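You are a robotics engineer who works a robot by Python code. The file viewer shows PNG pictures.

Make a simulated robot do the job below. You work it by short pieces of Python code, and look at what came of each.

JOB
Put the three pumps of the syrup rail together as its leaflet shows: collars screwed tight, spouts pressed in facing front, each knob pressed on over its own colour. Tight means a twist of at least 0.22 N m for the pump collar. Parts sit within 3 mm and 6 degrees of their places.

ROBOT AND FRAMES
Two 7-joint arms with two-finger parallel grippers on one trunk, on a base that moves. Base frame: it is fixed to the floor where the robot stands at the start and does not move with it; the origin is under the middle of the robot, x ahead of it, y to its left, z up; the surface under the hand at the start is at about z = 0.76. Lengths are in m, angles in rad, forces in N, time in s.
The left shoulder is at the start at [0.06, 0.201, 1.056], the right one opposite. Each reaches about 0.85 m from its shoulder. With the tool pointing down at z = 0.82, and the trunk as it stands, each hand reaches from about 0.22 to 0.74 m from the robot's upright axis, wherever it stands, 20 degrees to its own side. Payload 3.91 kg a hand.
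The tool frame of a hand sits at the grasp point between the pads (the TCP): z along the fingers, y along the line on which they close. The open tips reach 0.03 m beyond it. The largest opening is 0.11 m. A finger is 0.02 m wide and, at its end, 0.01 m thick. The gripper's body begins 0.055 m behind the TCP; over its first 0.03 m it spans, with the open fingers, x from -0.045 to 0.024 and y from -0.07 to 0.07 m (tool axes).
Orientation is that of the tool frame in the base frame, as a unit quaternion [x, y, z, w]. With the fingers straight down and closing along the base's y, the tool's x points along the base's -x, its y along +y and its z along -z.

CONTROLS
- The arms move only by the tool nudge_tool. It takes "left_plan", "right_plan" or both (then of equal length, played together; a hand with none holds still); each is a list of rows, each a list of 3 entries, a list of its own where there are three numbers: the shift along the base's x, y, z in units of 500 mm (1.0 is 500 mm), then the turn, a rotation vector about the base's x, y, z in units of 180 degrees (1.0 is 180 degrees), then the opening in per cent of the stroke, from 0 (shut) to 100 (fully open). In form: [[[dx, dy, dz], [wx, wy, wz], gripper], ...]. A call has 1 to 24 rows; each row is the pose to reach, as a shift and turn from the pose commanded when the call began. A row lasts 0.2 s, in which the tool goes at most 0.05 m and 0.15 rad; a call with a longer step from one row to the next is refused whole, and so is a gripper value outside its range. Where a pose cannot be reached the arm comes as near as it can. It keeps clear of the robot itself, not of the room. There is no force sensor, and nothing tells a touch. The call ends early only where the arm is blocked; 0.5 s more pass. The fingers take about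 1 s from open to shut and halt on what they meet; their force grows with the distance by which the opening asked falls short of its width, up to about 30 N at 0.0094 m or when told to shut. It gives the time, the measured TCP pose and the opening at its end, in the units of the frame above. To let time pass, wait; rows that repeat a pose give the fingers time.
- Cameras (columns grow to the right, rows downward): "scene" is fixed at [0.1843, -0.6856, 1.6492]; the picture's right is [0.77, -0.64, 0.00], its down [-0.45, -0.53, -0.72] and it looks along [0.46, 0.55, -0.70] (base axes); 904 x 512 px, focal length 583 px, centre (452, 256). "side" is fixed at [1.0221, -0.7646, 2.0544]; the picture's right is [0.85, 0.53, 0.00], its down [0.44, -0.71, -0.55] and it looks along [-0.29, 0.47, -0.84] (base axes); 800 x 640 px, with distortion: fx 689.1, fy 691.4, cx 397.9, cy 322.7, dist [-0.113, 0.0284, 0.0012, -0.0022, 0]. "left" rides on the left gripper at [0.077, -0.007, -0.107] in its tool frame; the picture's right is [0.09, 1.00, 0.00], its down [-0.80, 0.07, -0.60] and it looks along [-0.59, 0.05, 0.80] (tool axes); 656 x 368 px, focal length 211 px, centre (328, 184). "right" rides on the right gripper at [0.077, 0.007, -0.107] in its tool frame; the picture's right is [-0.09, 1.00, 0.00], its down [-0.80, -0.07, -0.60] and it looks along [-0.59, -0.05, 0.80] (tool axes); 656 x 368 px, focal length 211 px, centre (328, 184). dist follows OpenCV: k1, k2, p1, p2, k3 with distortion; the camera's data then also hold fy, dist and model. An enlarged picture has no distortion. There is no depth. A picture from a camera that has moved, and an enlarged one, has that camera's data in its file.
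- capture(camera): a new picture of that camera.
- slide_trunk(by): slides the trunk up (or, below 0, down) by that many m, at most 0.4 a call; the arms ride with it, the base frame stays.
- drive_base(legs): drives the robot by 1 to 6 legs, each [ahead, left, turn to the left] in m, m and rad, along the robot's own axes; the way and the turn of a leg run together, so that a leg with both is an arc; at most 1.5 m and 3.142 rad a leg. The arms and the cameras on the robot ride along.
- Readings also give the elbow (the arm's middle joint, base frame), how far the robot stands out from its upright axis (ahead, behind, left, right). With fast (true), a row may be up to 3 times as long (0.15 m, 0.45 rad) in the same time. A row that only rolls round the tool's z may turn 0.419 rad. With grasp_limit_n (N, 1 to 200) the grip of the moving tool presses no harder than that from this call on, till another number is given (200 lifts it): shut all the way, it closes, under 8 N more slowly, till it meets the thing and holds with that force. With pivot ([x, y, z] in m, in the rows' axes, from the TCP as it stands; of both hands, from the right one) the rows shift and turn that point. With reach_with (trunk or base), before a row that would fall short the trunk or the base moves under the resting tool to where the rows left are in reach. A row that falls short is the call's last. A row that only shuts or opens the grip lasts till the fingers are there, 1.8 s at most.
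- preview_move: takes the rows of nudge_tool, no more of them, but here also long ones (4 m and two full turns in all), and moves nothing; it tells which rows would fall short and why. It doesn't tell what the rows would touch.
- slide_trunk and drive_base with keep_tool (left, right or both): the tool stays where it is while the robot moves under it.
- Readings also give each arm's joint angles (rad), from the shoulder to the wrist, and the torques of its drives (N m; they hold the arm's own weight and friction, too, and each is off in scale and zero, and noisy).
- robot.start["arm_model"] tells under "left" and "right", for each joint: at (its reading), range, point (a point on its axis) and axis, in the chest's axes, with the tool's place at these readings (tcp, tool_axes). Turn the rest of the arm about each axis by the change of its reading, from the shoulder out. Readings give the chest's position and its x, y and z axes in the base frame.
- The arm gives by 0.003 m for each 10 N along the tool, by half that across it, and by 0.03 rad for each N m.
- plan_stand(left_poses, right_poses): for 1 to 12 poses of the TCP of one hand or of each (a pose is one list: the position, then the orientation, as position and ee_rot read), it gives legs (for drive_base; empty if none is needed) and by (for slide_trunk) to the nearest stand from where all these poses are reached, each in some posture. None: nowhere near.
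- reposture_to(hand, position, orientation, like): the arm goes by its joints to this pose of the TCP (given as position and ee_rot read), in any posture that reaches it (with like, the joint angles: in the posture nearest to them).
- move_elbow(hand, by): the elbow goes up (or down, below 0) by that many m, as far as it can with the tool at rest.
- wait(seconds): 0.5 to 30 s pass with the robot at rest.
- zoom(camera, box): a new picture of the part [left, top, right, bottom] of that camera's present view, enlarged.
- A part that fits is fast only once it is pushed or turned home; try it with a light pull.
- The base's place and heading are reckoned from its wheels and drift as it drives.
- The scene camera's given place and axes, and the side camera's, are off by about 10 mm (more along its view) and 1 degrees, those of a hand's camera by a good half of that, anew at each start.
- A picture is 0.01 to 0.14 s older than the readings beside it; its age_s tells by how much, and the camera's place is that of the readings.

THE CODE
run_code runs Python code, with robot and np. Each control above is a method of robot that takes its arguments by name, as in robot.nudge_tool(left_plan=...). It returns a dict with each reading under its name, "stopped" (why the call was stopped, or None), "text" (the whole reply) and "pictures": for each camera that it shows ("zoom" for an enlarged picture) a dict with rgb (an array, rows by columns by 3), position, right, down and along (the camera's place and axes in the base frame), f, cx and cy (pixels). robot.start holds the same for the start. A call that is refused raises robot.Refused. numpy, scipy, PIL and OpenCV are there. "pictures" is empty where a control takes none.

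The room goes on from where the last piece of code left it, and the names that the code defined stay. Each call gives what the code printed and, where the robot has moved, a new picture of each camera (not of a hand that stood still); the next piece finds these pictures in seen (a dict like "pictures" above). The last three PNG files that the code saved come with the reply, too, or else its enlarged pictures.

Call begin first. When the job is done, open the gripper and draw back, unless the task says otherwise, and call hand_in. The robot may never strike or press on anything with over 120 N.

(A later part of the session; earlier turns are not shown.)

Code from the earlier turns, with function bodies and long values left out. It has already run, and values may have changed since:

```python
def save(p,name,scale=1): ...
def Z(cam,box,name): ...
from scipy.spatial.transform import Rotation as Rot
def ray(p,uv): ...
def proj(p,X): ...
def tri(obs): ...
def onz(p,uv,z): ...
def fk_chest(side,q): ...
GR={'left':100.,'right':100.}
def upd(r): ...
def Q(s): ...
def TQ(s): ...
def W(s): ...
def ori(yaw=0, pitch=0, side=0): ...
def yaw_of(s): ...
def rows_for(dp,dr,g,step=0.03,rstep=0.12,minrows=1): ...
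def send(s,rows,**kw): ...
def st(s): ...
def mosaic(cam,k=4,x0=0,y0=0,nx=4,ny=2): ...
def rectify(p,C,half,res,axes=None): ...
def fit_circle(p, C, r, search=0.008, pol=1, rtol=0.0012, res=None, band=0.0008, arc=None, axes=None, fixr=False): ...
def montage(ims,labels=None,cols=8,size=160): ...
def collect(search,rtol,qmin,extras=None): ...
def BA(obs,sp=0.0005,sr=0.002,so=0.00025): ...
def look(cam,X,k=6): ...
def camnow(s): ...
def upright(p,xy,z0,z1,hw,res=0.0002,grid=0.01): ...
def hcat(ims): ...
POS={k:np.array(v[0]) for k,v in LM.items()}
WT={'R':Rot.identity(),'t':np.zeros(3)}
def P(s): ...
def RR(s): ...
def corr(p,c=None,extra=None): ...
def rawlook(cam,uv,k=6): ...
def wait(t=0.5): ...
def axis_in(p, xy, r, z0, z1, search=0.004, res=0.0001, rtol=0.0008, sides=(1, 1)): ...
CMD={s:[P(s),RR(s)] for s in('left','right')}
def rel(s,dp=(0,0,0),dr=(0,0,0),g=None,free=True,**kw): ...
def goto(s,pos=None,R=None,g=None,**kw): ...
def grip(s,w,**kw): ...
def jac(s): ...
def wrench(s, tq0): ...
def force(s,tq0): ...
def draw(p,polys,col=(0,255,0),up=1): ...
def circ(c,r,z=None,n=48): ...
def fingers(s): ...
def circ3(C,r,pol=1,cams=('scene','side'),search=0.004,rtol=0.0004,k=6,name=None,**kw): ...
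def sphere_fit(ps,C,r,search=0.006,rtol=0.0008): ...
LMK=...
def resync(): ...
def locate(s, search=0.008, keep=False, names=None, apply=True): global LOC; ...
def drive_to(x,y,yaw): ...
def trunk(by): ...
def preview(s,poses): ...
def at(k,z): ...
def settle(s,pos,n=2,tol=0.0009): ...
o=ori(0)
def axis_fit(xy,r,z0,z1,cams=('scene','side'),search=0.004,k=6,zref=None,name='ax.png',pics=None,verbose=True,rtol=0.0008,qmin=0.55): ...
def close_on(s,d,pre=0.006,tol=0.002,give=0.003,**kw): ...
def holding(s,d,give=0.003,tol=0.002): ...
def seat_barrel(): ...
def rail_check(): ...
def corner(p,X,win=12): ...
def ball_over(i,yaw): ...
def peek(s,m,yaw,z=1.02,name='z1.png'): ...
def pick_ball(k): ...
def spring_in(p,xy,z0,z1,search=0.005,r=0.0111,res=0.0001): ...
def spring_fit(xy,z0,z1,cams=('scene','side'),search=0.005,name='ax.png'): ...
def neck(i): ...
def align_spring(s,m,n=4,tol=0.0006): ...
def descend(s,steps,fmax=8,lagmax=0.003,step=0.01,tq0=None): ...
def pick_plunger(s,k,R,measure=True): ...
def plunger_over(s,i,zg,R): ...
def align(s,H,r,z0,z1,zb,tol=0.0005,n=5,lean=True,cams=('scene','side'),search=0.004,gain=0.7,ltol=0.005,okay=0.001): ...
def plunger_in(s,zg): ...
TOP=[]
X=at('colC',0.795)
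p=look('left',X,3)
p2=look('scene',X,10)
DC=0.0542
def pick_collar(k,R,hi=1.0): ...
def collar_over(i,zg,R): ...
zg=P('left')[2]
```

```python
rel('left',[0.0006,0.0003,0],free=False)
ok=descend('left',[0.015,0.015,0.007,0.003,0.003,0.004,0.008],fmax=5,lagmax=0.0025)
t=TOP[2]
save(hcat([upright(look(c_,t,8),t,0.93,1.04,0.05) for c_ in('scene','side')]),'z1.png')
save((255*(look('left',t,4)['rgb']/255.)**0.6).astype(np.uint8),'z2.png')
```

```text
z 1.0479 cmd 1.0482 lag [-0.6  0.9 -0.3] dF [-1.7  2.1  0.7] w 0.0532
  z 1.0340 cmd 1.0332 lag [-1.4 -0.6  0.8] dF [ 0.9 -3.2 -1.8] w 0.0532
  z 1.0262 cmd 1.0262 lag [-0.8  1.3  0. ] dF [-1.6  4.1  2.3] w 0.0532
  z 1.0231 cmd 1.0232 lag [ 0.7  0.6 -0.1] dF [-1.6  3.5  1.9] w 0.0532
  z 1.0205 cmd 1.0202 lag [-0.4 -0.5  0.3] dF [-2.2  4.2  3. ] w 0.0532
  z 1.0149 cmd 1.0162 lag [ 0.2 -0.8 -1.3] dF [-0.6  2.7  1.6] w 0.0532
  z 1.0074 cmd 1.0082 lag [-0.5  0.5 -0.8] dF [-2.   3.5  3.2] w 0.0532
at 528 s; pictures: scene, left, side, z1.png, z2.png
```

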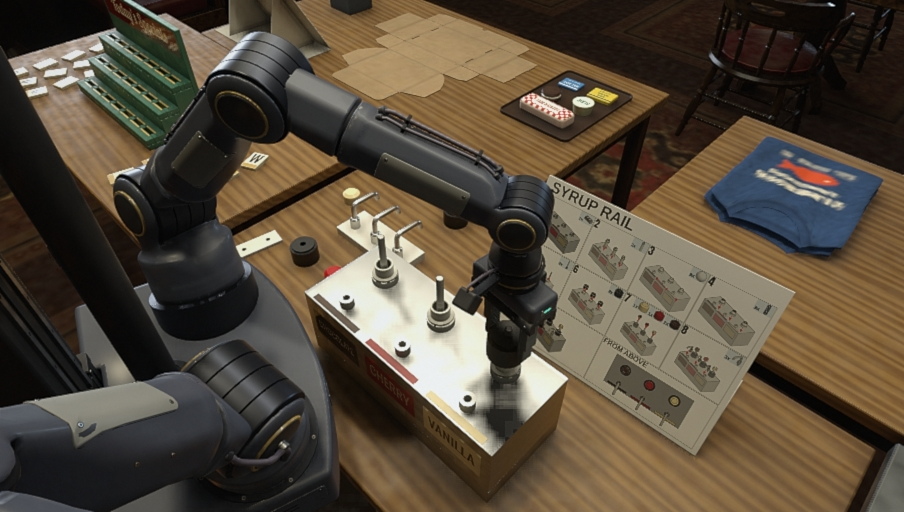

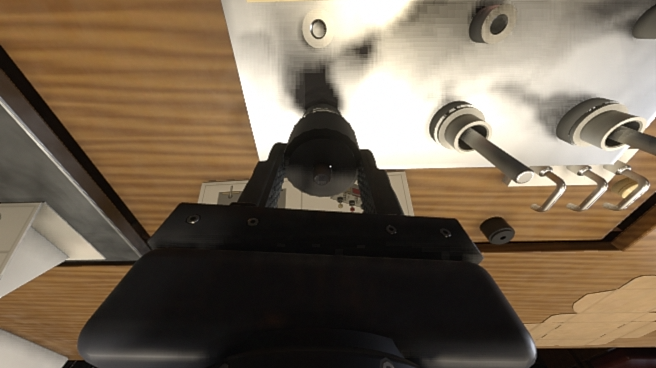

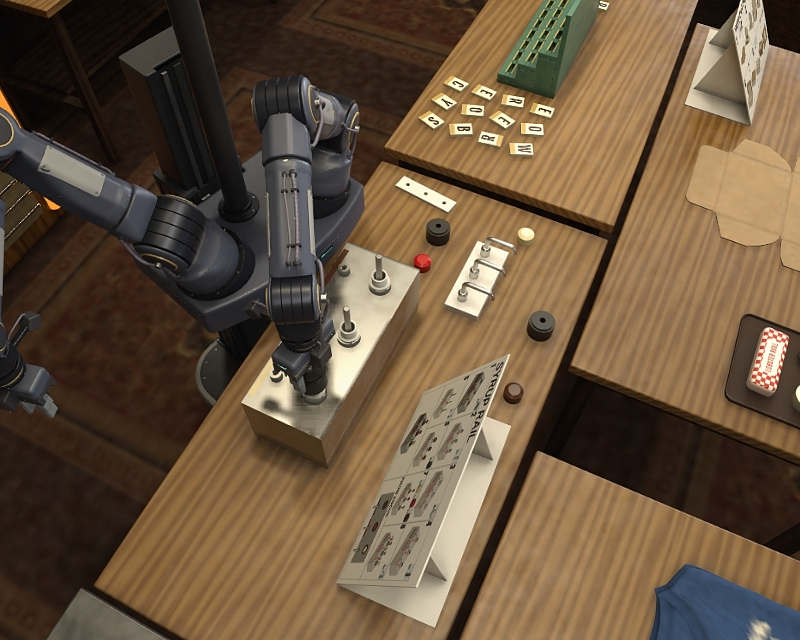

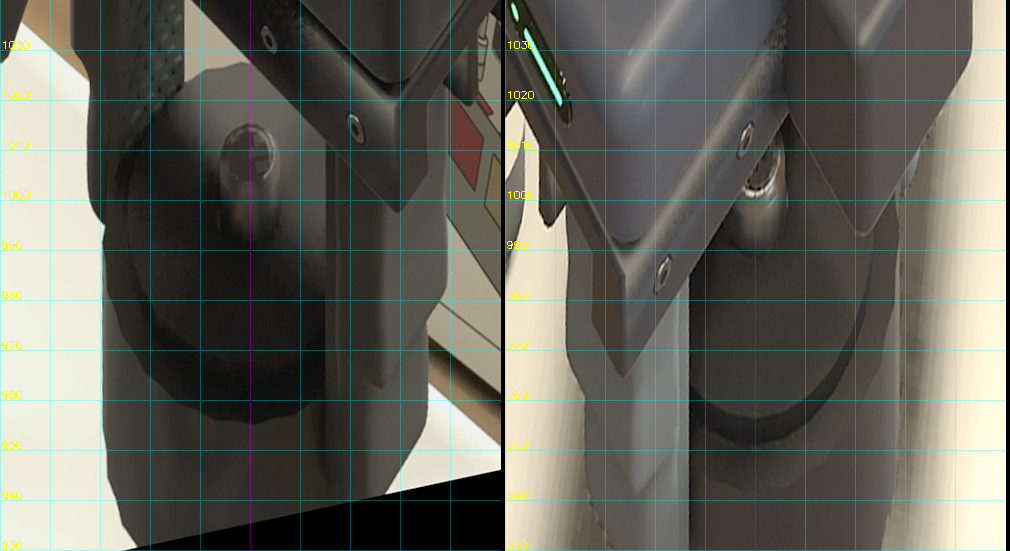

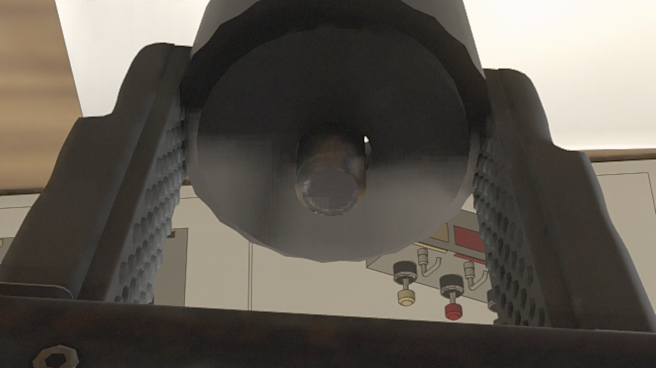

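```python
def turn(s,deg,dz=0,off=None,rstep=0.14,hold=0):
    # turn about the upright axis through the held part's centre (off: centre minus TCP, tool axes)
    a=np.radians(deg); n=max(1,int(np.ceil(abs(a)/rstep))); assert n+hold<=24
    c=np.zeros(3) if off is None else CMD[s][1].apply(off); rows=[]
    for i in range(1,n+1):
        dp=c-Rot.from_rotvec([0,0,a*i/n]).apply(c)+[0,0,dz*i/n]
        rows.append([list(WT['R'].inv().apply(dp)/0.5),[0,0,a*i/n/np.pi],GR[s]])
    r=send(s,rows+[rows[-1]]*hold)
    CMD[s][0]=CMD[s][0]+dp; CMD[s][1]=Rot.from_rotvec([0,0,a])*CMD[s][1]
    if r.get('stopped'): print(r['text'])
    return r
def lagr(s): return (RR(s)*CMD[s][1].inv()).as_rotvec()
def inhand(s,z,r=0.0065,pol=1):
    X=np.r_[P(s)[:2],z]; p=look(s,X,5); f=fit_circle(p,X,r,search=0.003,pol=pol,rtol=0.0004)
    off=RR(s).inv().apply(np.r_[(f['X']-P(s))[:2],0]); print('in hand',np.round(off*1e3,2),'r %.2f q %.2f'%(f['r']*1e3,f['q'])); return off,f
off,f=inhand('left',P('left')[2]-(zg-0.801),0.024,0); save(f['vis'],'z1.png')
off=np.array([0.001,0,0])
rel('left',[0.0005,-0.0003,0],free=False)
turn('left',100,off=off); st('left')
ok=descend('left',[0.012,0.01,0.005,0.003,0.002,0.002,0.002,0.002,0.002,0.002,0.002,0.002],fmax=5,lagmax=0.002)
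print('collar bottom',P('left')[2]-(zg-0.76))
H=POS['hole3']
save(hcat([upright(look(c_,H,8),H,0.87,1.0,0.05) for c_ in('scene','side')]),'z2.png')
```

```text
in hand [ 0.96  0.7  -0.  ] r 24.21 q 0.31
left p [ 0.5854 -0.3522  1.0078] yaw 99.9 z-axis [-0.0018  0.0041 -1.    ] w 0.0531 
  q [-1.255  1.216 -0.799  1.15   0.52   1.269  2.478] tq [ -3.89 -18.01  -3.42  -6.03  -0.05  -0.1   -0.06] t 531.9
  z 0.9967 cmd 0.9962 lag [ 0.4 -0.2  0.5] dF [ 1.4 -0.4 -1.6] w 0.0531
  z 0.9864 cmd 0.9862 lag [ 0.4 -0.   0.2] dF [-1.6  1.6  2.1] w 0.0531
  z 0.9816 cmd 0.9812 lag [-0.8  0.2  0.4] dF [ 0.2 -0.2 -0.5] w 0.0531
  z 0.9793 cmd 0.9782 lag [-0.7 -0.5  1.1] dF [ 1.  -1.3 -1.3] w 0.0531
  z 0.9754 cmd 0.9762 lag [-1.  -0.7 -0.8] dF [ 0.6 -0.5 -1.1] w 0.0531
  z 0.9752 cmd 0.9742 lag [0.2 0.7 1. ] dF [ 0.6 -1.2 -1.7] w 0.0531
  z 0.9733 cmd 0.9722 lag [-0.6  0.4  1.1] dF [-2.1  1.7 -1.2] w 0.0531
  z 0.9709 cmd 0.9702 lag [0.5 0.8 0.7] dF [-3.7  1.9 -1.9] w 0.0532
  z 0.9709 cmd 0.9682 lag [0.5 0.8 2.7] dF [-1.  -2.3 -9.4] w 0.0531
collar bottom 0.9207
at 537 s; pictures: scene, left, side, z1.png, z2.png
```

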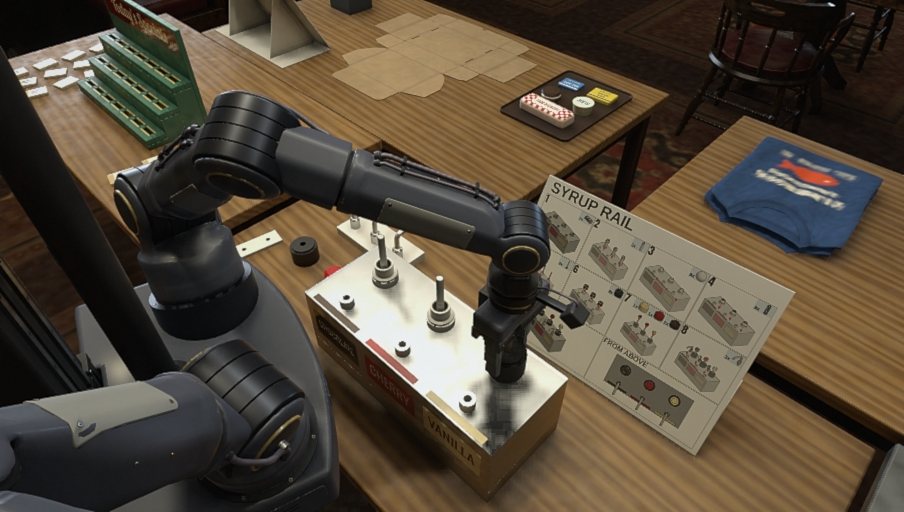

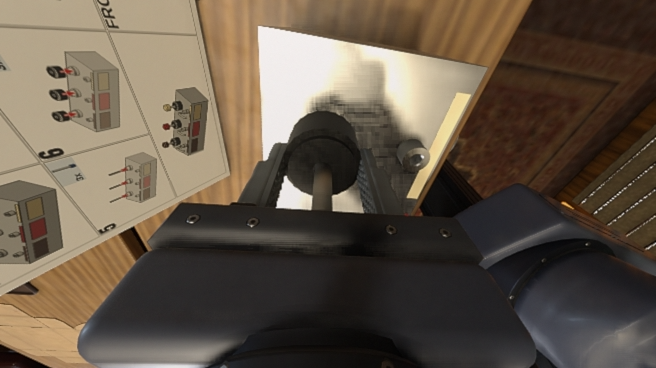

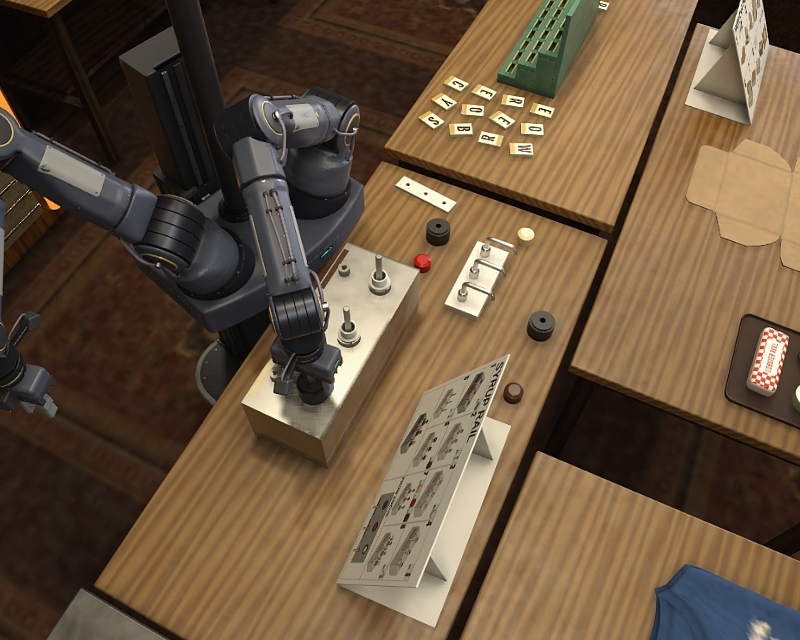

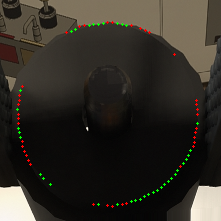

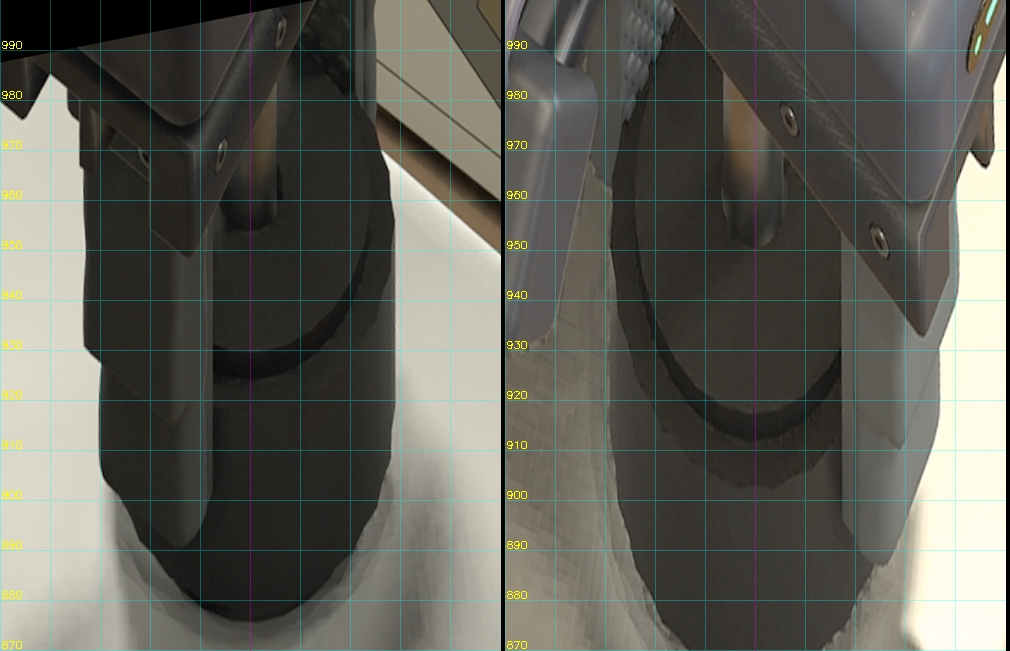

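```python
def tq7(s,n=3):
    v=[TQ(s)[6]]
    for i in range(n-1): wait(0.5); v.append(TQ(s)[6])
    return float(np.mean(v))
LOG=[]
def screw(s,total,stepdeg=20,push=0.001,tmax=0.2,off=None,t0=-0.04,pitch=0.0):
    done=0
    while done<total-1e-6:
        d=min(stepdeg,total-done)
        dz=np.clip(P(s)[2]-push-pitch*d/360-CMD[s][0][2],-0.0012,0.0015)
        r=turn(s,-d,dz,off); done+=d
        lag=P(s)-CMD[s][0]; t=TQ(s)[6]
        print('  turned %3d yaw %6.1f q7 %5.2f z %.4f lag'%(done,yaw_of(s),Q(s)[6],P(s)[2]),np.round(lag*1e3,1),'rot',np.round(lagr(s)*1e3,0),'tq7 %.2f w %.4f'%(t,W(s)))
        if r.get('stopped') or abs(t-t0)>tmax: return False,done
    return True,done
rel('left',[0,0,0.0014],free=False,grasp_limit_n=8)
print(screw('left',180,off=off))
```

```text
turned  20 yaw   79.9 q7  2.15 z 0.9707 lag [0.5 0.8 0.8] rot [ 2. -3. -2.] tq7 -0.06 w 0.0532
  turned  40 yaw   60.1 q7  1.85 z 0.9710 lag [-0.4 -0.9  1.3] rot [ 3. -5.  1.] tq7 -0.08 w 0.0532
  turned  60 yaw   40.2 q7  1.55 z 0.9708 lag [-0.3 -1.   0.8] rot [ 0. -6.  3.] tq7 -0.10 w 0.0532
  turned  80 yaw   20.2 q7  1.24 z 0.9701 lag [0.6 1.5 0.3] rot [-1. -4.  3.] tq7 -0.13 w 0.0532
  turned 100 yaw    0.1 q7  0.93 z 0.9699 lag [0.6 1.4 0.8] rot [-2. -6.  1.] tq7 -0.09 w 0.0532
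  turned 120 yaw  -20.2 q7  0.63 z 0.9699 lag [0.5 0.  1. ] rot [-0. -2. -4.] tq7 -0.07 w 0.0532
  turned 140 yaw  -39.9 q7  0.33 z 0.9698 lag [0.5 0.  0.9] rot [-2. -1.  1.] tq7 -0.11 w 0.0532
  turned 160 yaw  -59.9 q7  0.03 z 0.9696 lag [0.5 0.  0.8] rot [-4. -2.  1.] tq7 -0.09 w 0.0532
  turned 180 yaw  -79.9 q7 -0.27 z 0.9696 lag [ 0.5 -0.1  1. ] rot [-3. -0.  2.] tq7 -0.09 w 0.0532
(True, 180)
at 546 s; pictures: scene, left, side
```

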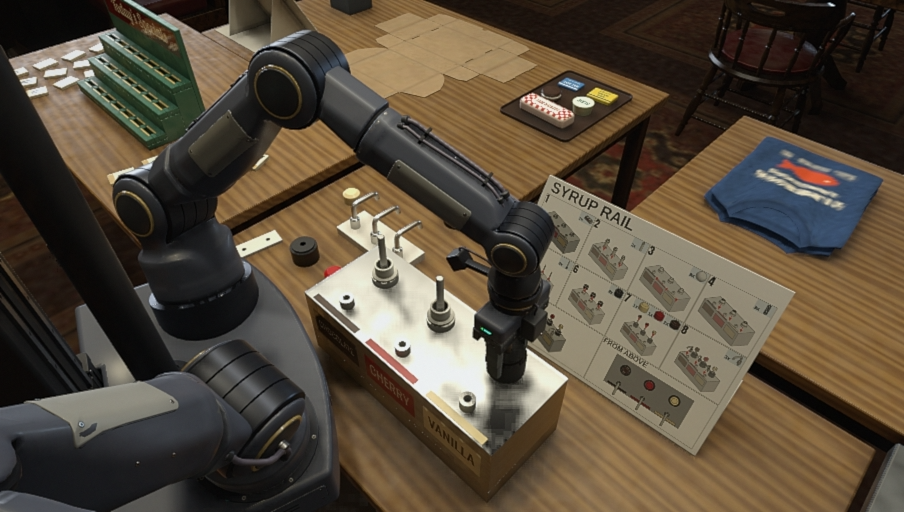

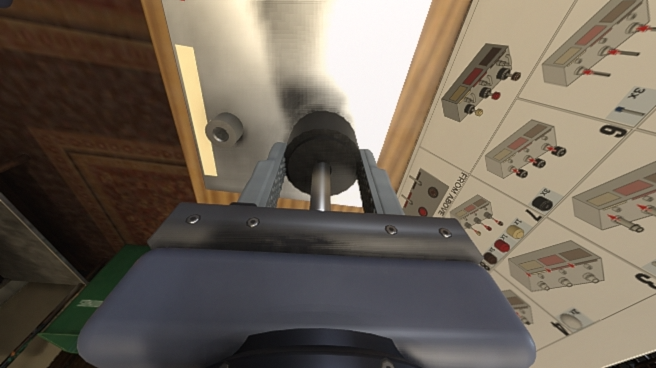

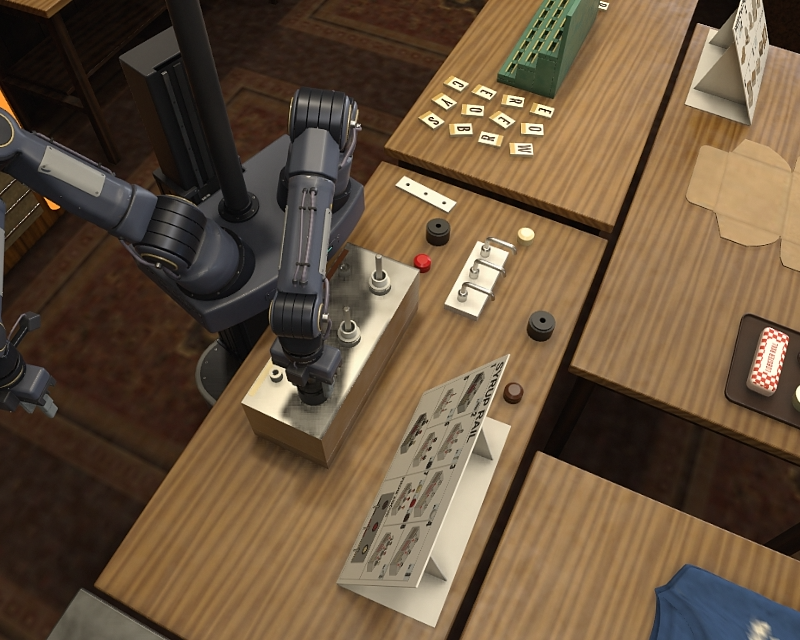

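```python
print(screw('left',140,off=off,t0=-0.09,tmax=0.15))
st('left')
```

```text
turned  20 yaw  -99.9 q7 -0.59 z 0.9695 lag [ 0.4 -0.1  0.9] rot [-3.  0.  1.] tq7 -0.07 w 0.0532
  turned  40 yaw -120.1 q7 -0.89 z 0.9690 lag [0.7 0.1 0.5] rot [-3.  1. -2.] tq7 -0.07 w 0.0532
  turned  60 yaw -140.0 q7 -1.20 z 0.9688 lag [0.6 0.2 0.8] rot [-2.  1.  1.] tq7 -0.09 w 0.0532
  turned  80 yaw -160.1 q7 -1.51 z 0.9685 lag [-0.1 -0.3  0.7] rot [-2.  1. -3.] tq7 -0.09 w 0.0532
  turned 100 yaw  179.9 q7 -1.82 z 0.9684 lag [-0.  -0.2  0.9] rot [-2.  2. -1.] tq7 -0.09 w 0.0532
  turned 120 yaw  160.0 q7 -2.13 z 0.9686 lag [0.6 0.  1.2] rot [1. 4. 0.] tq7 -0.10 w 0.0532
  turned 140 yaw  139.8 q7 -2.45 z 0.9684 lag [0.5 0.  0.8] rot [ 3.  3. -3.] tq7 -0.07 w 0.0532
(True, 140)
left p [ 0.5854 -0.3522  0.9684] yaw 139.8 z-axis [-0.0031  0.0033 -1.    ] w 0.0532 
  q [-0.639  1.159  0.412  1.19  -0.646  1.211 -2.45 ] tq [ -5.14 -15.43   3.9   -3.74   0.52   0.38  -0.07] t 552.0
at 552 s; pictures: scene, left, side
```

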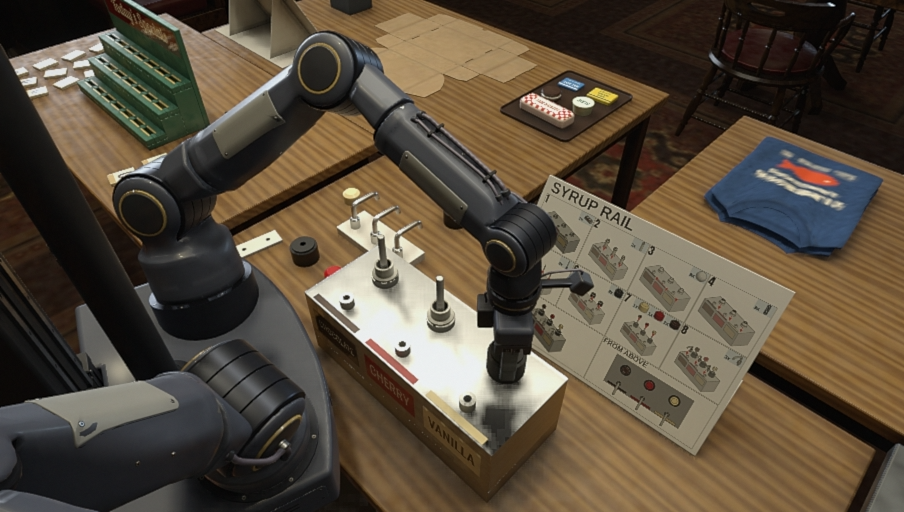

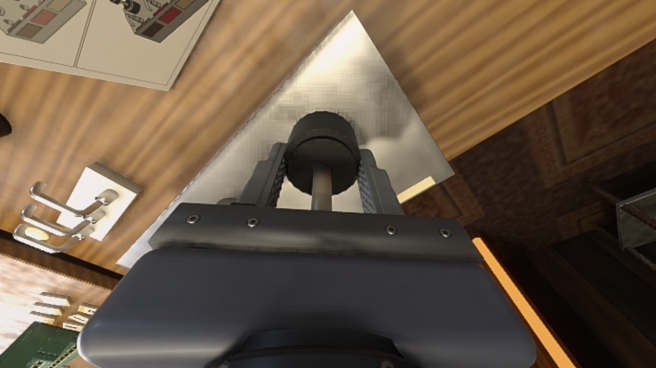

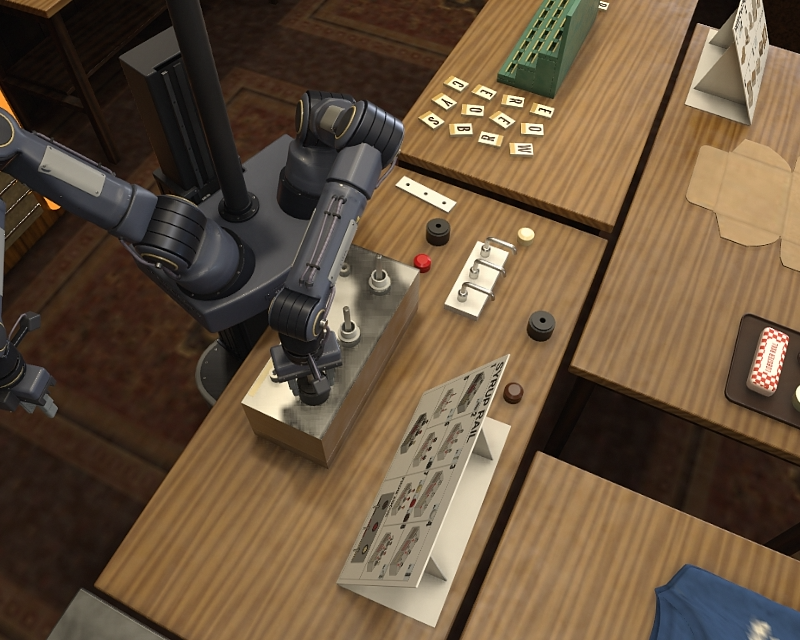

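```python
def rewind(s,deg,ctr,z=None,limit=8):
    z=P(s)[2] if z is None else z
    rel(s,[0,0,P(s)[2]-CMD[s][0][2]],free=False)
    grip(s,0.074)
    rel(s,[ctr[0]-CMD[s][0][0],ctr[1]-CMD[s][0][1],z-CMD[s][0][2]],free=False)
    k=int(np.ceil(deg/170))
    for i in range(k): turn(s,deg/k,rstep=0.3)
    print('rewound: q7 %.2f lag'%Q(s)[6],np.round((P(s)-CMD[s][0])*1e3,1),'tq7',TQ(s)[6])
    close_on(s,DC,pre=0.007,give=0.001,grasp_limit_n=limit)
ctr=POS['hole3'][:2]+[0,0.0005]
rewind('left',320,ctr)
print(screw('left',320,t0=-0.09,tmax=0.12,push=0.0005,pitch=0.003))
```

```text
rewound: q7 2.47 lag [-1.  -0.4  1. ] tq7 -0.07
grip width 0.0549 at [ 0.5862 -0.3544  0.9678]
  turned  20 yaw   80.0 q7  2.15 z 0.9674 lag [ 0.4 -0.6  0.2] rot [ 4. -5. -0.] tq7 -0.09 w 0.0549
  turned  40 yaw   60.0 q7  1.85 z 0.9677 lag [0.8 0.9 1. ] rot [ 2. -3. -1.] tq7 -0.09 w 0.0547
  turned  60 yaw   40.0 q7  1.55 z 0.9674 lag [0.4 1.1 0.4] rot [ 1. -4.  1.] tq7 -0.09 w 0.0544
  turned  80 yaw   19.9 q7  1.23 z 0.9672 lag [-0.6 -0.6  0.5] rot [ 0. -2. -3.] tq7 0.03 w 0.0533
  turned 100 yaw    0.1 q7  0.93 z 0.9670 lag [-0.7 -0.2  0.5] rot [ 0. -2.  1.] tq7 -0.09 w 0.0533
  turned 120 yaw  -20.2 q7  0.63 z 0.9660 lag [-0.4  2.  -0.3] rot [ 2.  2. -4.] tq7 -0.09 w 0.0535
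  turned 140 yaw  -40.1 q7  0.33 z 0.9658 lag [-0.1  2.3  0.5] rot [ 7.  6. -2.] tq7 -0.08 w 0.0535
  turned 160 yaw  -59.9 q7  0.03 z 0.9654 lag [0.4 1.2 0.3] rot [7. 1. 1.] tq7 -0.08 w 0.0535
  turned 180 yaw  -79.9 q7 -0.27 z 0.9650 lag [0.8 1.3 0.3] rot [3. 0. 2.] tq7 -0.10 w 0.0531
  turned 200 yaw -100.1 q7 -0.59 z 0.9664 lag [0.8 1.7 2.1] rot [ 2.  1. -2.] tq7 -0.08 w 0.0531
  turned 220 yaw -120.2 q7 -0.89 z 0.9662 lag [1.  1.5 0.5] rot [ 5.  3. -4.] tq7 -0.07 w 0.0531
  turned 240 yaw -140.1 q7 -1.20 z 0.9660 lag [1.  1.2 0.5] rot [ 5. -1. -1.] tq7 -0.06 w 0.0531
  turned 260 yaw -159.8 q7 -1.50 z 0.9645 lag [ 1.1  1.3 -0.8] rot [ 2. -2.  3.] tq7 -0.08 w 0.0531
  turned 280 yaw -179.9 q7 -1.81 z 0.9643 lag [1.  1.  0.2] rot [ 2. -6.  1.] tq7 -0.09 w 0.0531
  turned 300 yaw  160.0 q7 -2.13 z 0.9640 lag [1.  0.8 0.4] rot [6. 1. 0.] tq7 -0.07 w 0.0531
  turned 320 yaw  139.7 q7 -2.45 z 0.9645 lag [2.  0.3 1.2] rot [ 3. -3. -5.] tq7 -0.05 w 0.0531
(True, 320)
at 576 s; pictures: scene, left, side
```

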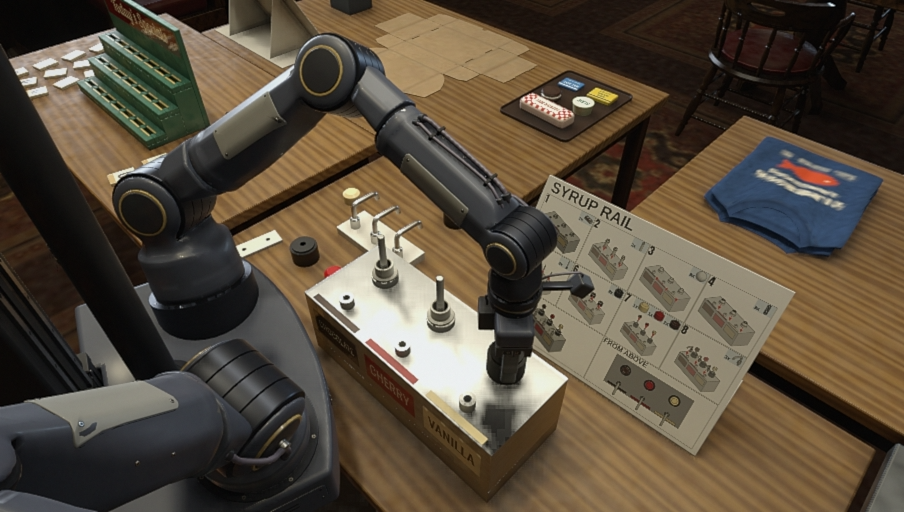

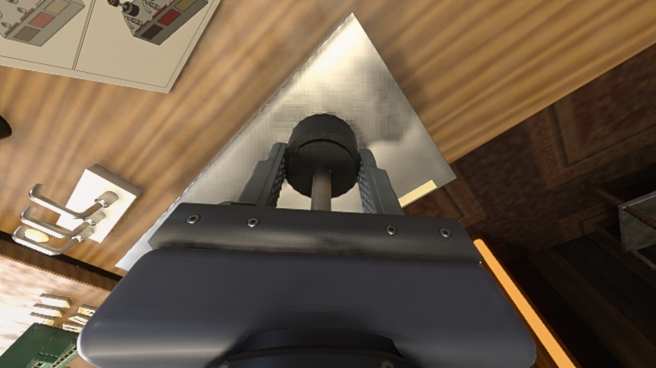

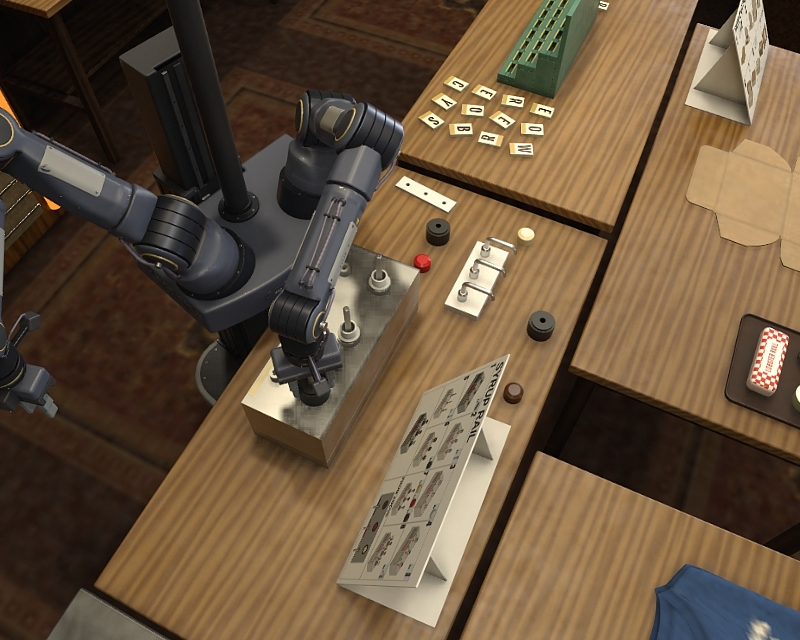

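```python
ctr=POS['hole3'][:2]+[0.0005,0.001]
rewind('left',320,ctr)
print(screw('left',320,t0=-0.08,tmax=0.13,push=0.0005,pitch=0.003))
```

```text
rewound: q7 2.46 lag [ 0.6  0.5 -1. ] tq7 -0.05
grip width 0.055 at [ 0.5863 -0.3522  0.9658]
  turned  20 yaw   79.8 q7  2.14 z 0.9654 lag [0.4 1.  0.3] rot [-0.  0. -4.] tq7 -0.05 w 0.0549
  turned  40 yaw   59.9 q7  1.84 z 0.9635 lag [ 0.1  0.2 -1.2] rot [ 5. -1. -2.] tq7 -0.06 w 0.0544
  turned  60 yaw   39.7 q7  1.54 z 0.9632 lag [-0.2 -0.1 -0.3] rot [-1. -4. -6.] tq7 -0.09 w 0.0532
  turned  80 yaw   20.0 q7  1.24 z 0.9630 lag [-0.3  0.   0.5] rot [ 1. -4. -1.] tq7 -0.10 w 0.0530
  turned 100 yaw    0.1 q7  0.93 z 0.9637 lag [ 0.  -0.4  1.4] rot [-2.  0.  1.] tq7 -0.08 w 0.0530
  turned 120 yaw  -20.1 q7  0.62 z 0.9635 lag [ 0.1 -0.2  0.5] rot [-2.  1. -2.] tq7 -0.05 w 0.0530
  turned 140 yaw  -40.1 q7  0.33 z 0.9633 lag [ 0.1 -0.1  0.5] rot [ 0.  0. -2.] tq7 -0.09 w 0.0530
  turned 160 yaw  -59.9 q7  0.03 z 0.9631 lag [-0.7  0.5  0.5] rot [-1. -2.  1.] tq7 -0.08 w 0.0530
  turned 180 yaw  -80.0 q7 -0.27 z 0.9630 lag [-0.6  0.6  0.6] rot [-3. -0.  0.] tq7 -0.08 w 0.0530
  turned 200 yaw -100.2 q7 -0.58 z 0.9628 lag [-0.4  0.6  0.5] rot [-1. -1. -3.] tq7 -0.09 w 0.0530
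  turned 220 yaw -119.9 q7 -0.88 z 0.9626 lag [-0.4  0.5  0.5] rot [ 1. -2.  1.] tq7 -0.07 w 0.0530
  turned 240 yaw -140.1 q7 -1.20 z 0.9620 lag [0.8 0.  0.1] rot [ 3. -3. -1.] tq7 -0.08 w 0.0530
  turned 260 yaw -160.2 q7 -1.51 z 0.9618 lag [ 0.8 -0.1  0.5] rot [ 0. -2. -5.] tq7 -0.07 w 0.0530
  turned 280 yaw  179.8 q7 -1.81 z 0.9617 lag [ 0.8 -0.2  0.6] rot [ 0. -2. -3.] tq7 -0.08 w 0.0530
  turned 300 yaw  159.9 q7 -2.13 z 0.9618 lag [ 1.  -0.5  0.8] rot [ 4. -1. -2.] tq7 -0.08 w 0.0531
  turned 320 yaw  139.7 q7 -2.45 z 0.9616 lag [ 1.  -0.6  0.5] rot [ 4. -2. -6.] tq7 -0.06 w 0.0530
(True, 320)
at 600 s; pictures: scene, side
```

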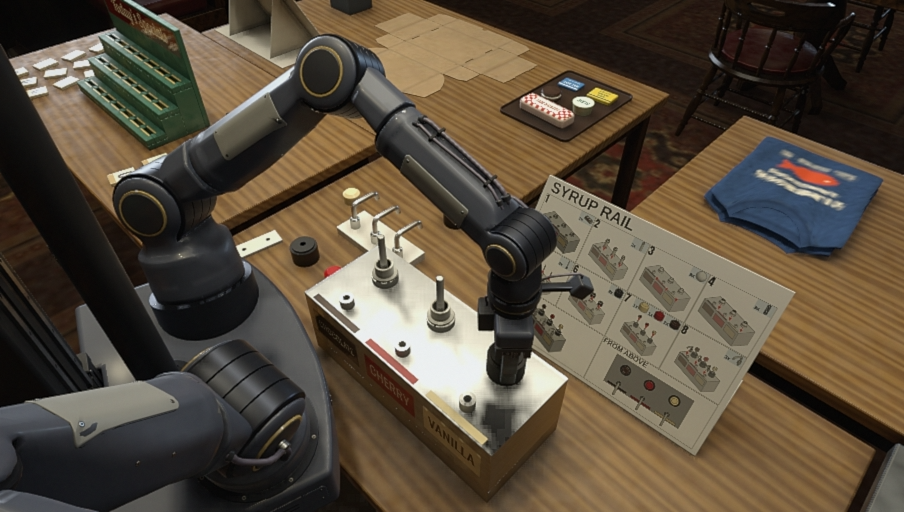

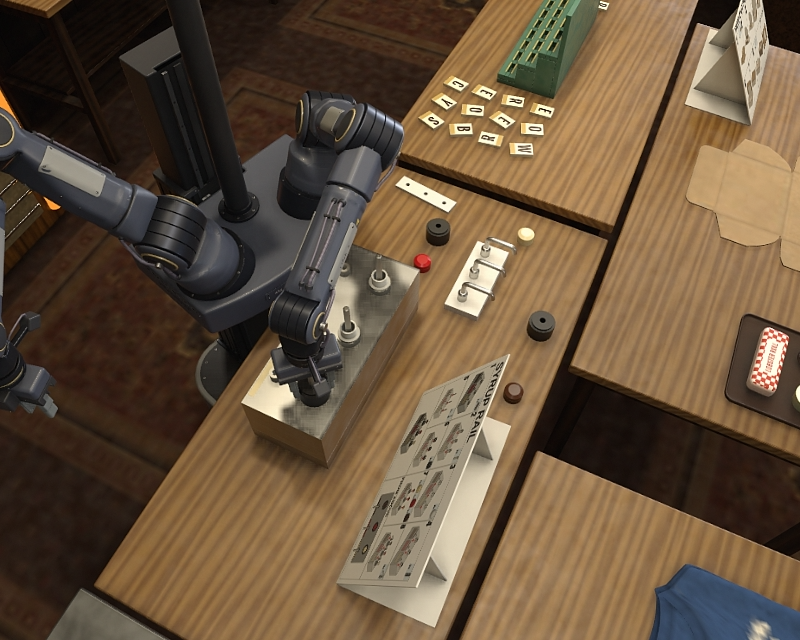

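```python
rewind('left',300,ctr,z=0.963)
H=POS['hole3']
save(hcat([upright(look(c_,H,8),H,0.86,1.0,0.05) for c_ in('scene','side')]),'z2.png')
print(screw('left',300,stepdeg=10,t0=-0.08,tmax=0.12,push=0.0005,pitch=0.003))
```

```text
rewound: q7 2.15 lag [-0.9  0.6  1.4] tq7 -0.07
grip width 0.0573 at [ 0.586  -0.3531  0.9638]
Traceback (most recent call last):
  File "code65", line 2, in <module>
    rewind('left',300,ctr,z=0.963)
    ~~~~~~^^^^^^^^^^^^^^^^^^^^^^^^
  File "code63", line 10, in rewind
    close_on(s,DC,pre=0.007,give=0.001,grasp_limit_n=limit)
    ~~~~~~~~^^^^^^^^^^^^^^^^^^^^^^^^^^^^^^^^^^^^^^^^^^^^^^^
  File "code28", line 18, in close_on
    assert abs(W(s)-(d-give))<tol,'unexpected grip width'
           ^^^^^^^^^^^^^^^^^^^^^^
AssertionError: unexpected grip width
at 608 s; pictures: scene, left, side
```

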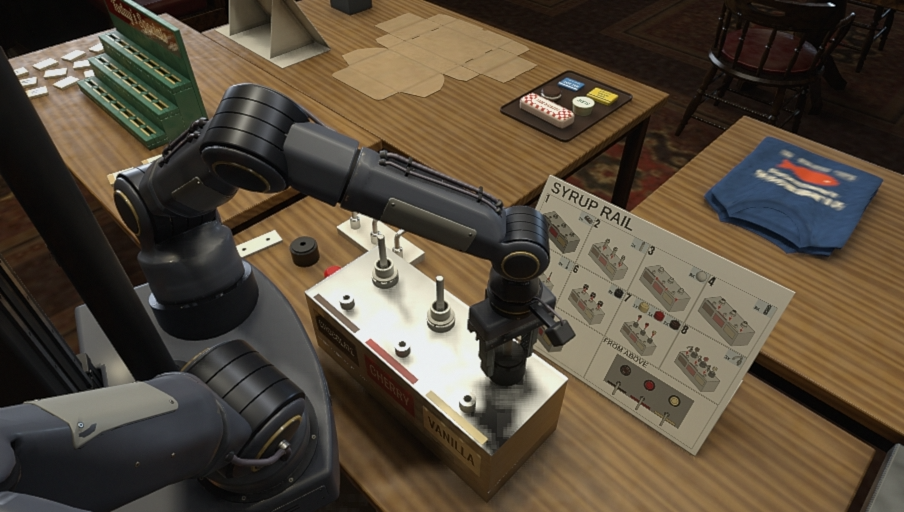

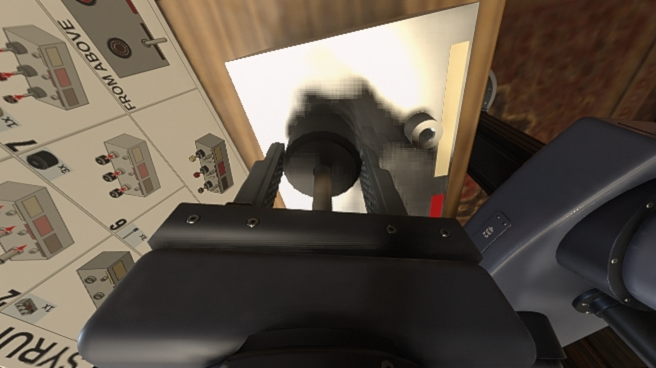

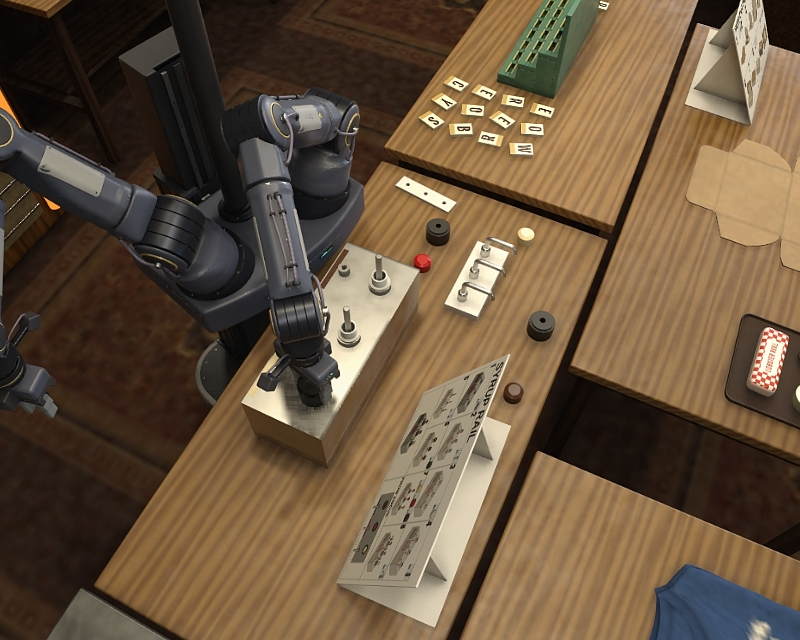

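```python
rewind('left',15,ctr,z=0.963)
H=POS['hole3']
save(hcat([upright(look(c_,H,8),H,0.86,1.0,0.05) for c_ in('scene','side')]),'z2.png')
print(screw('left',315,stepdeg=10,t0=-0.08,tmax=0.12,push=0.0005,pitch=0.003))
```

```text
rewound: q7 2.39 lag [-0.8 -0.2 -0.3] tq7 -0.02
grip width 0.0533 at [ 0.5859 -0.3533  0.9619]
  turned  10 yaw   85.0 q7  2.22 z 0.9618 lag [-0.1 -0.3  0. ] rot [ 3. -0. -1.] tq7 -0.06 w 0.0532
  turned  20 yaw   75.1 q7  2.07 z 0.9624 lag [0.8 1.2 1.2] rot [ 5. -3.  2.] tq7 -0.09 w 0.0532
  turned  30 yaw   64.9 q7  1.92 z 0.9623 lag [0.9 1.2 0.5] rot [ 1.  1. -2.] tq7 -0.09 w 0.0533
  turned  40 yaw   54.8 q7  1.77 z 0.9622 lag [0.8 1.1 0.5] rot [ 3. -2. -3.] tq7 -0.09 w 0.0532
  turned  50 yaw   44.7 q7  1.61 z 0.9621 lag [0.9 1.2 0.5] rot [-0.  0. -5.] tq7 0.00 w 0.0533
  turned  60 yaw   34.9 q7  1.46 z 0.9620 lag [0.8 1.1 0.5] rot [ 1. -4. -3.] tq7 -0.08 w 0.0532
  turned  70 yaw   25.1 q7  1.32 z 0.9619 lag [0.8 1.1 0.5] rot [ 1. -6.  2.] tq7 -0.05 w 0.0532
  turned  80 yaw   14.9 q7  1.16 z 0.9618 lag [0.2 0.  0.5] rot [-2. -4. -2.] tq7 0.01 w 0.0533
  turned  90 yaw    5.0 q7  1.02 z 0.9617 lag [ 0.2 -0.1  0.5] rot [ 0. -4. -0.] tq7 -0.09 w 0.0532
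  turned 100 yaw   -5.1 q7  0.87 z 0.9616 lag [ 0.2 -0.1  0.5] rot [-0. -6. -2.] tq7 -0.09 w 0.0532
  turned 110 yaw  -15.2 q7  0.71 z 0.9616 lag [ 0.1 -0.1  0.6] rot [-1. -6. -4.] tq7 -0.08 w 0.0532
  turned 120 yaw  -25.0 q7  0.56 z 0.9614 lag [ 0.1 -0.1  0.4] rot [-0. -2. -0.] tq7 -0.10 w 0.0533
  turned 130 yaw  -35.2 q7  0.41 z 0.9614 lag [ 0.1 -0.1  0.6] rot [-1. -4. -4.] tq7 -0.14 w 0.0532
  turned 140 yaw  -44.9 q7  0.26 z 0.9613 lag [-0.1  0.   0.5] rot [-0. -6.  2.] tq7 -0.33 w 0.0533
(False, 140)
at 624 s; pictures: scene, left, side, z2.png
```

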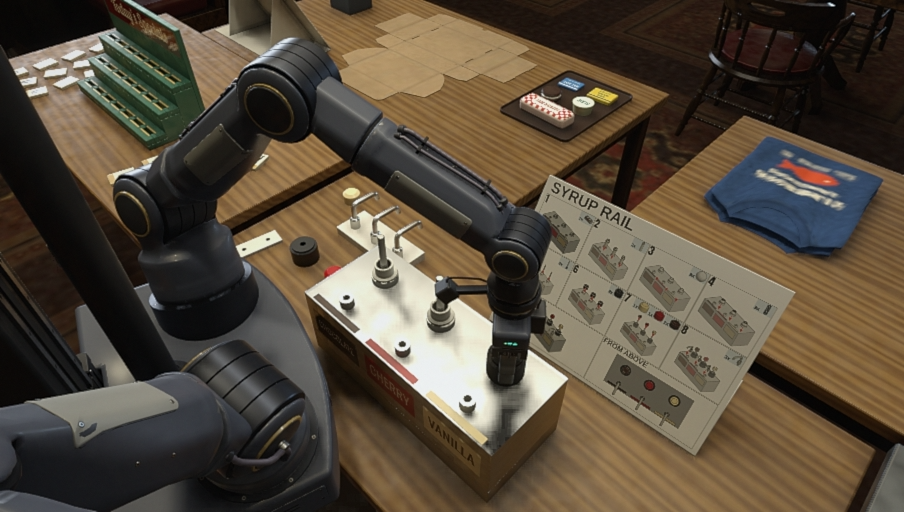

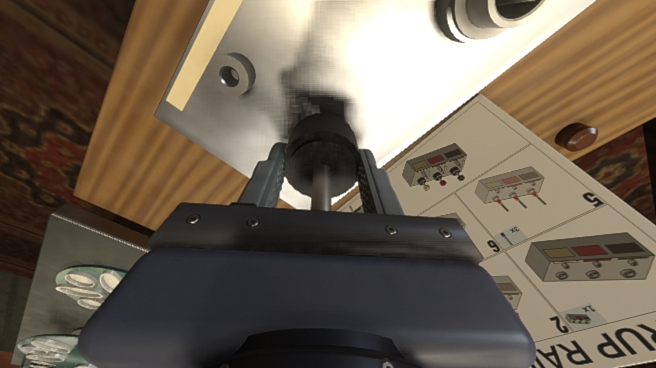

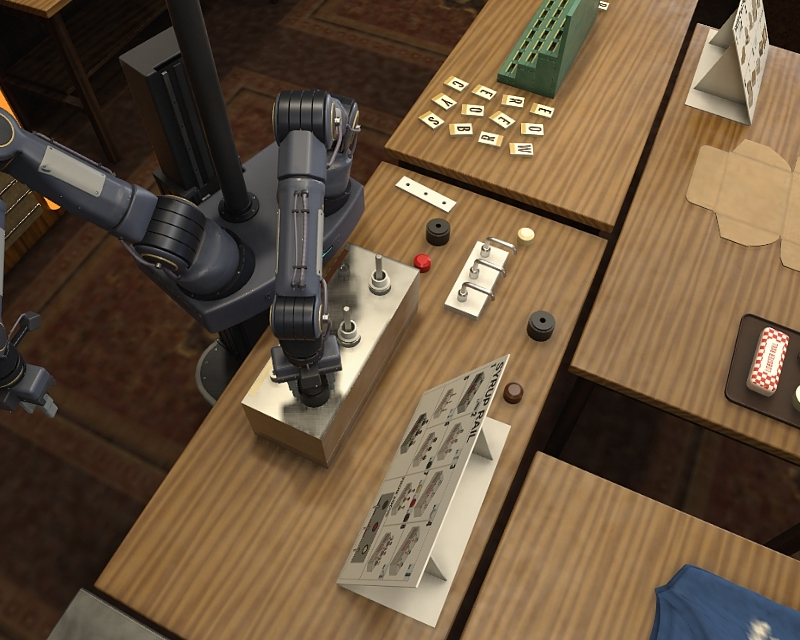

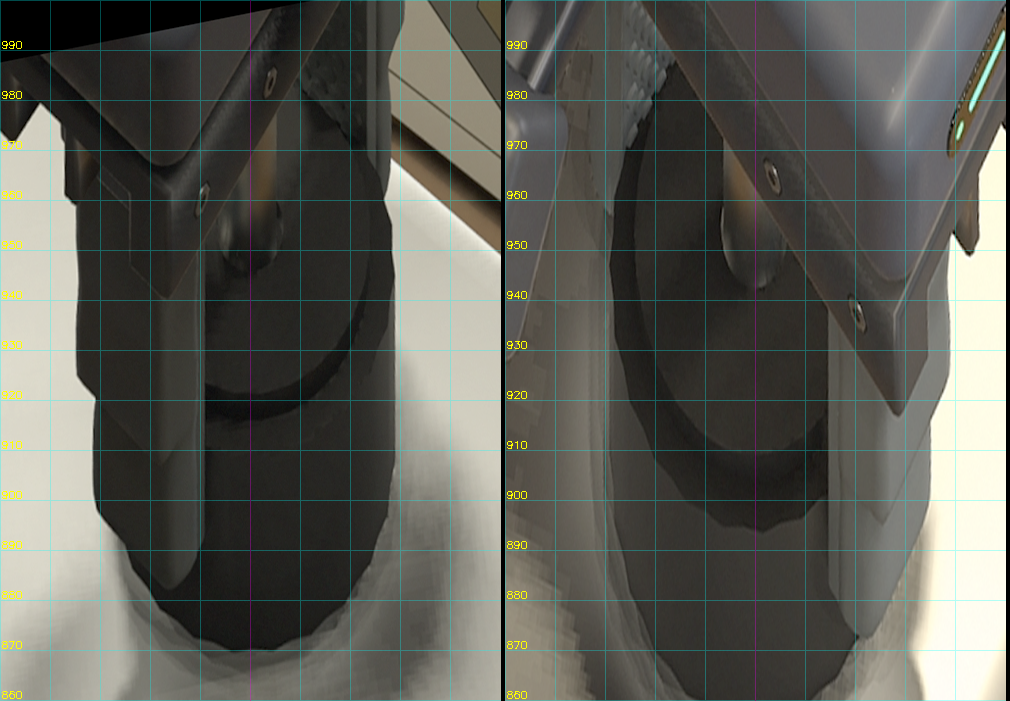

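```python
def tighten(s,base=-0.085,target=0.34,maxdeg=24):
    rel(s,[0,0,0],free=False,grasp_limit_n=14)
    t=tq7(s,3); print('  start net %.3f'%(base-t),'w',W(s)); done=0
    while base-t<target and done<maxdeg:
        d=2 if base-t>target-0.12 else 4
        turn(s,-d,0); done+=d; t=tq7(s,3)
        print('  +%d deg net %.3f'%(done,base-t),'yaw %.1f'%yaw_of(s),'rot',np.round(lagr(s)*1e3),'w',W(s))
    return base-t
print(tighten('left'))
```

```text
start net -0.052 w 0.053
  +4 deg net 0.282 yaw -48.5 rot [ 0. -4.  9.] w 0.053
  +6 deg net 0.282 yaw -50.5 rot [ 1. -3.  8.] w 0.053
  +8 deg net 0.342 yaw -52.4 rot [ 2. -5. 10.] w 0.053
0.34166666666666656
at 630 s; pictures: scene, left, side
```

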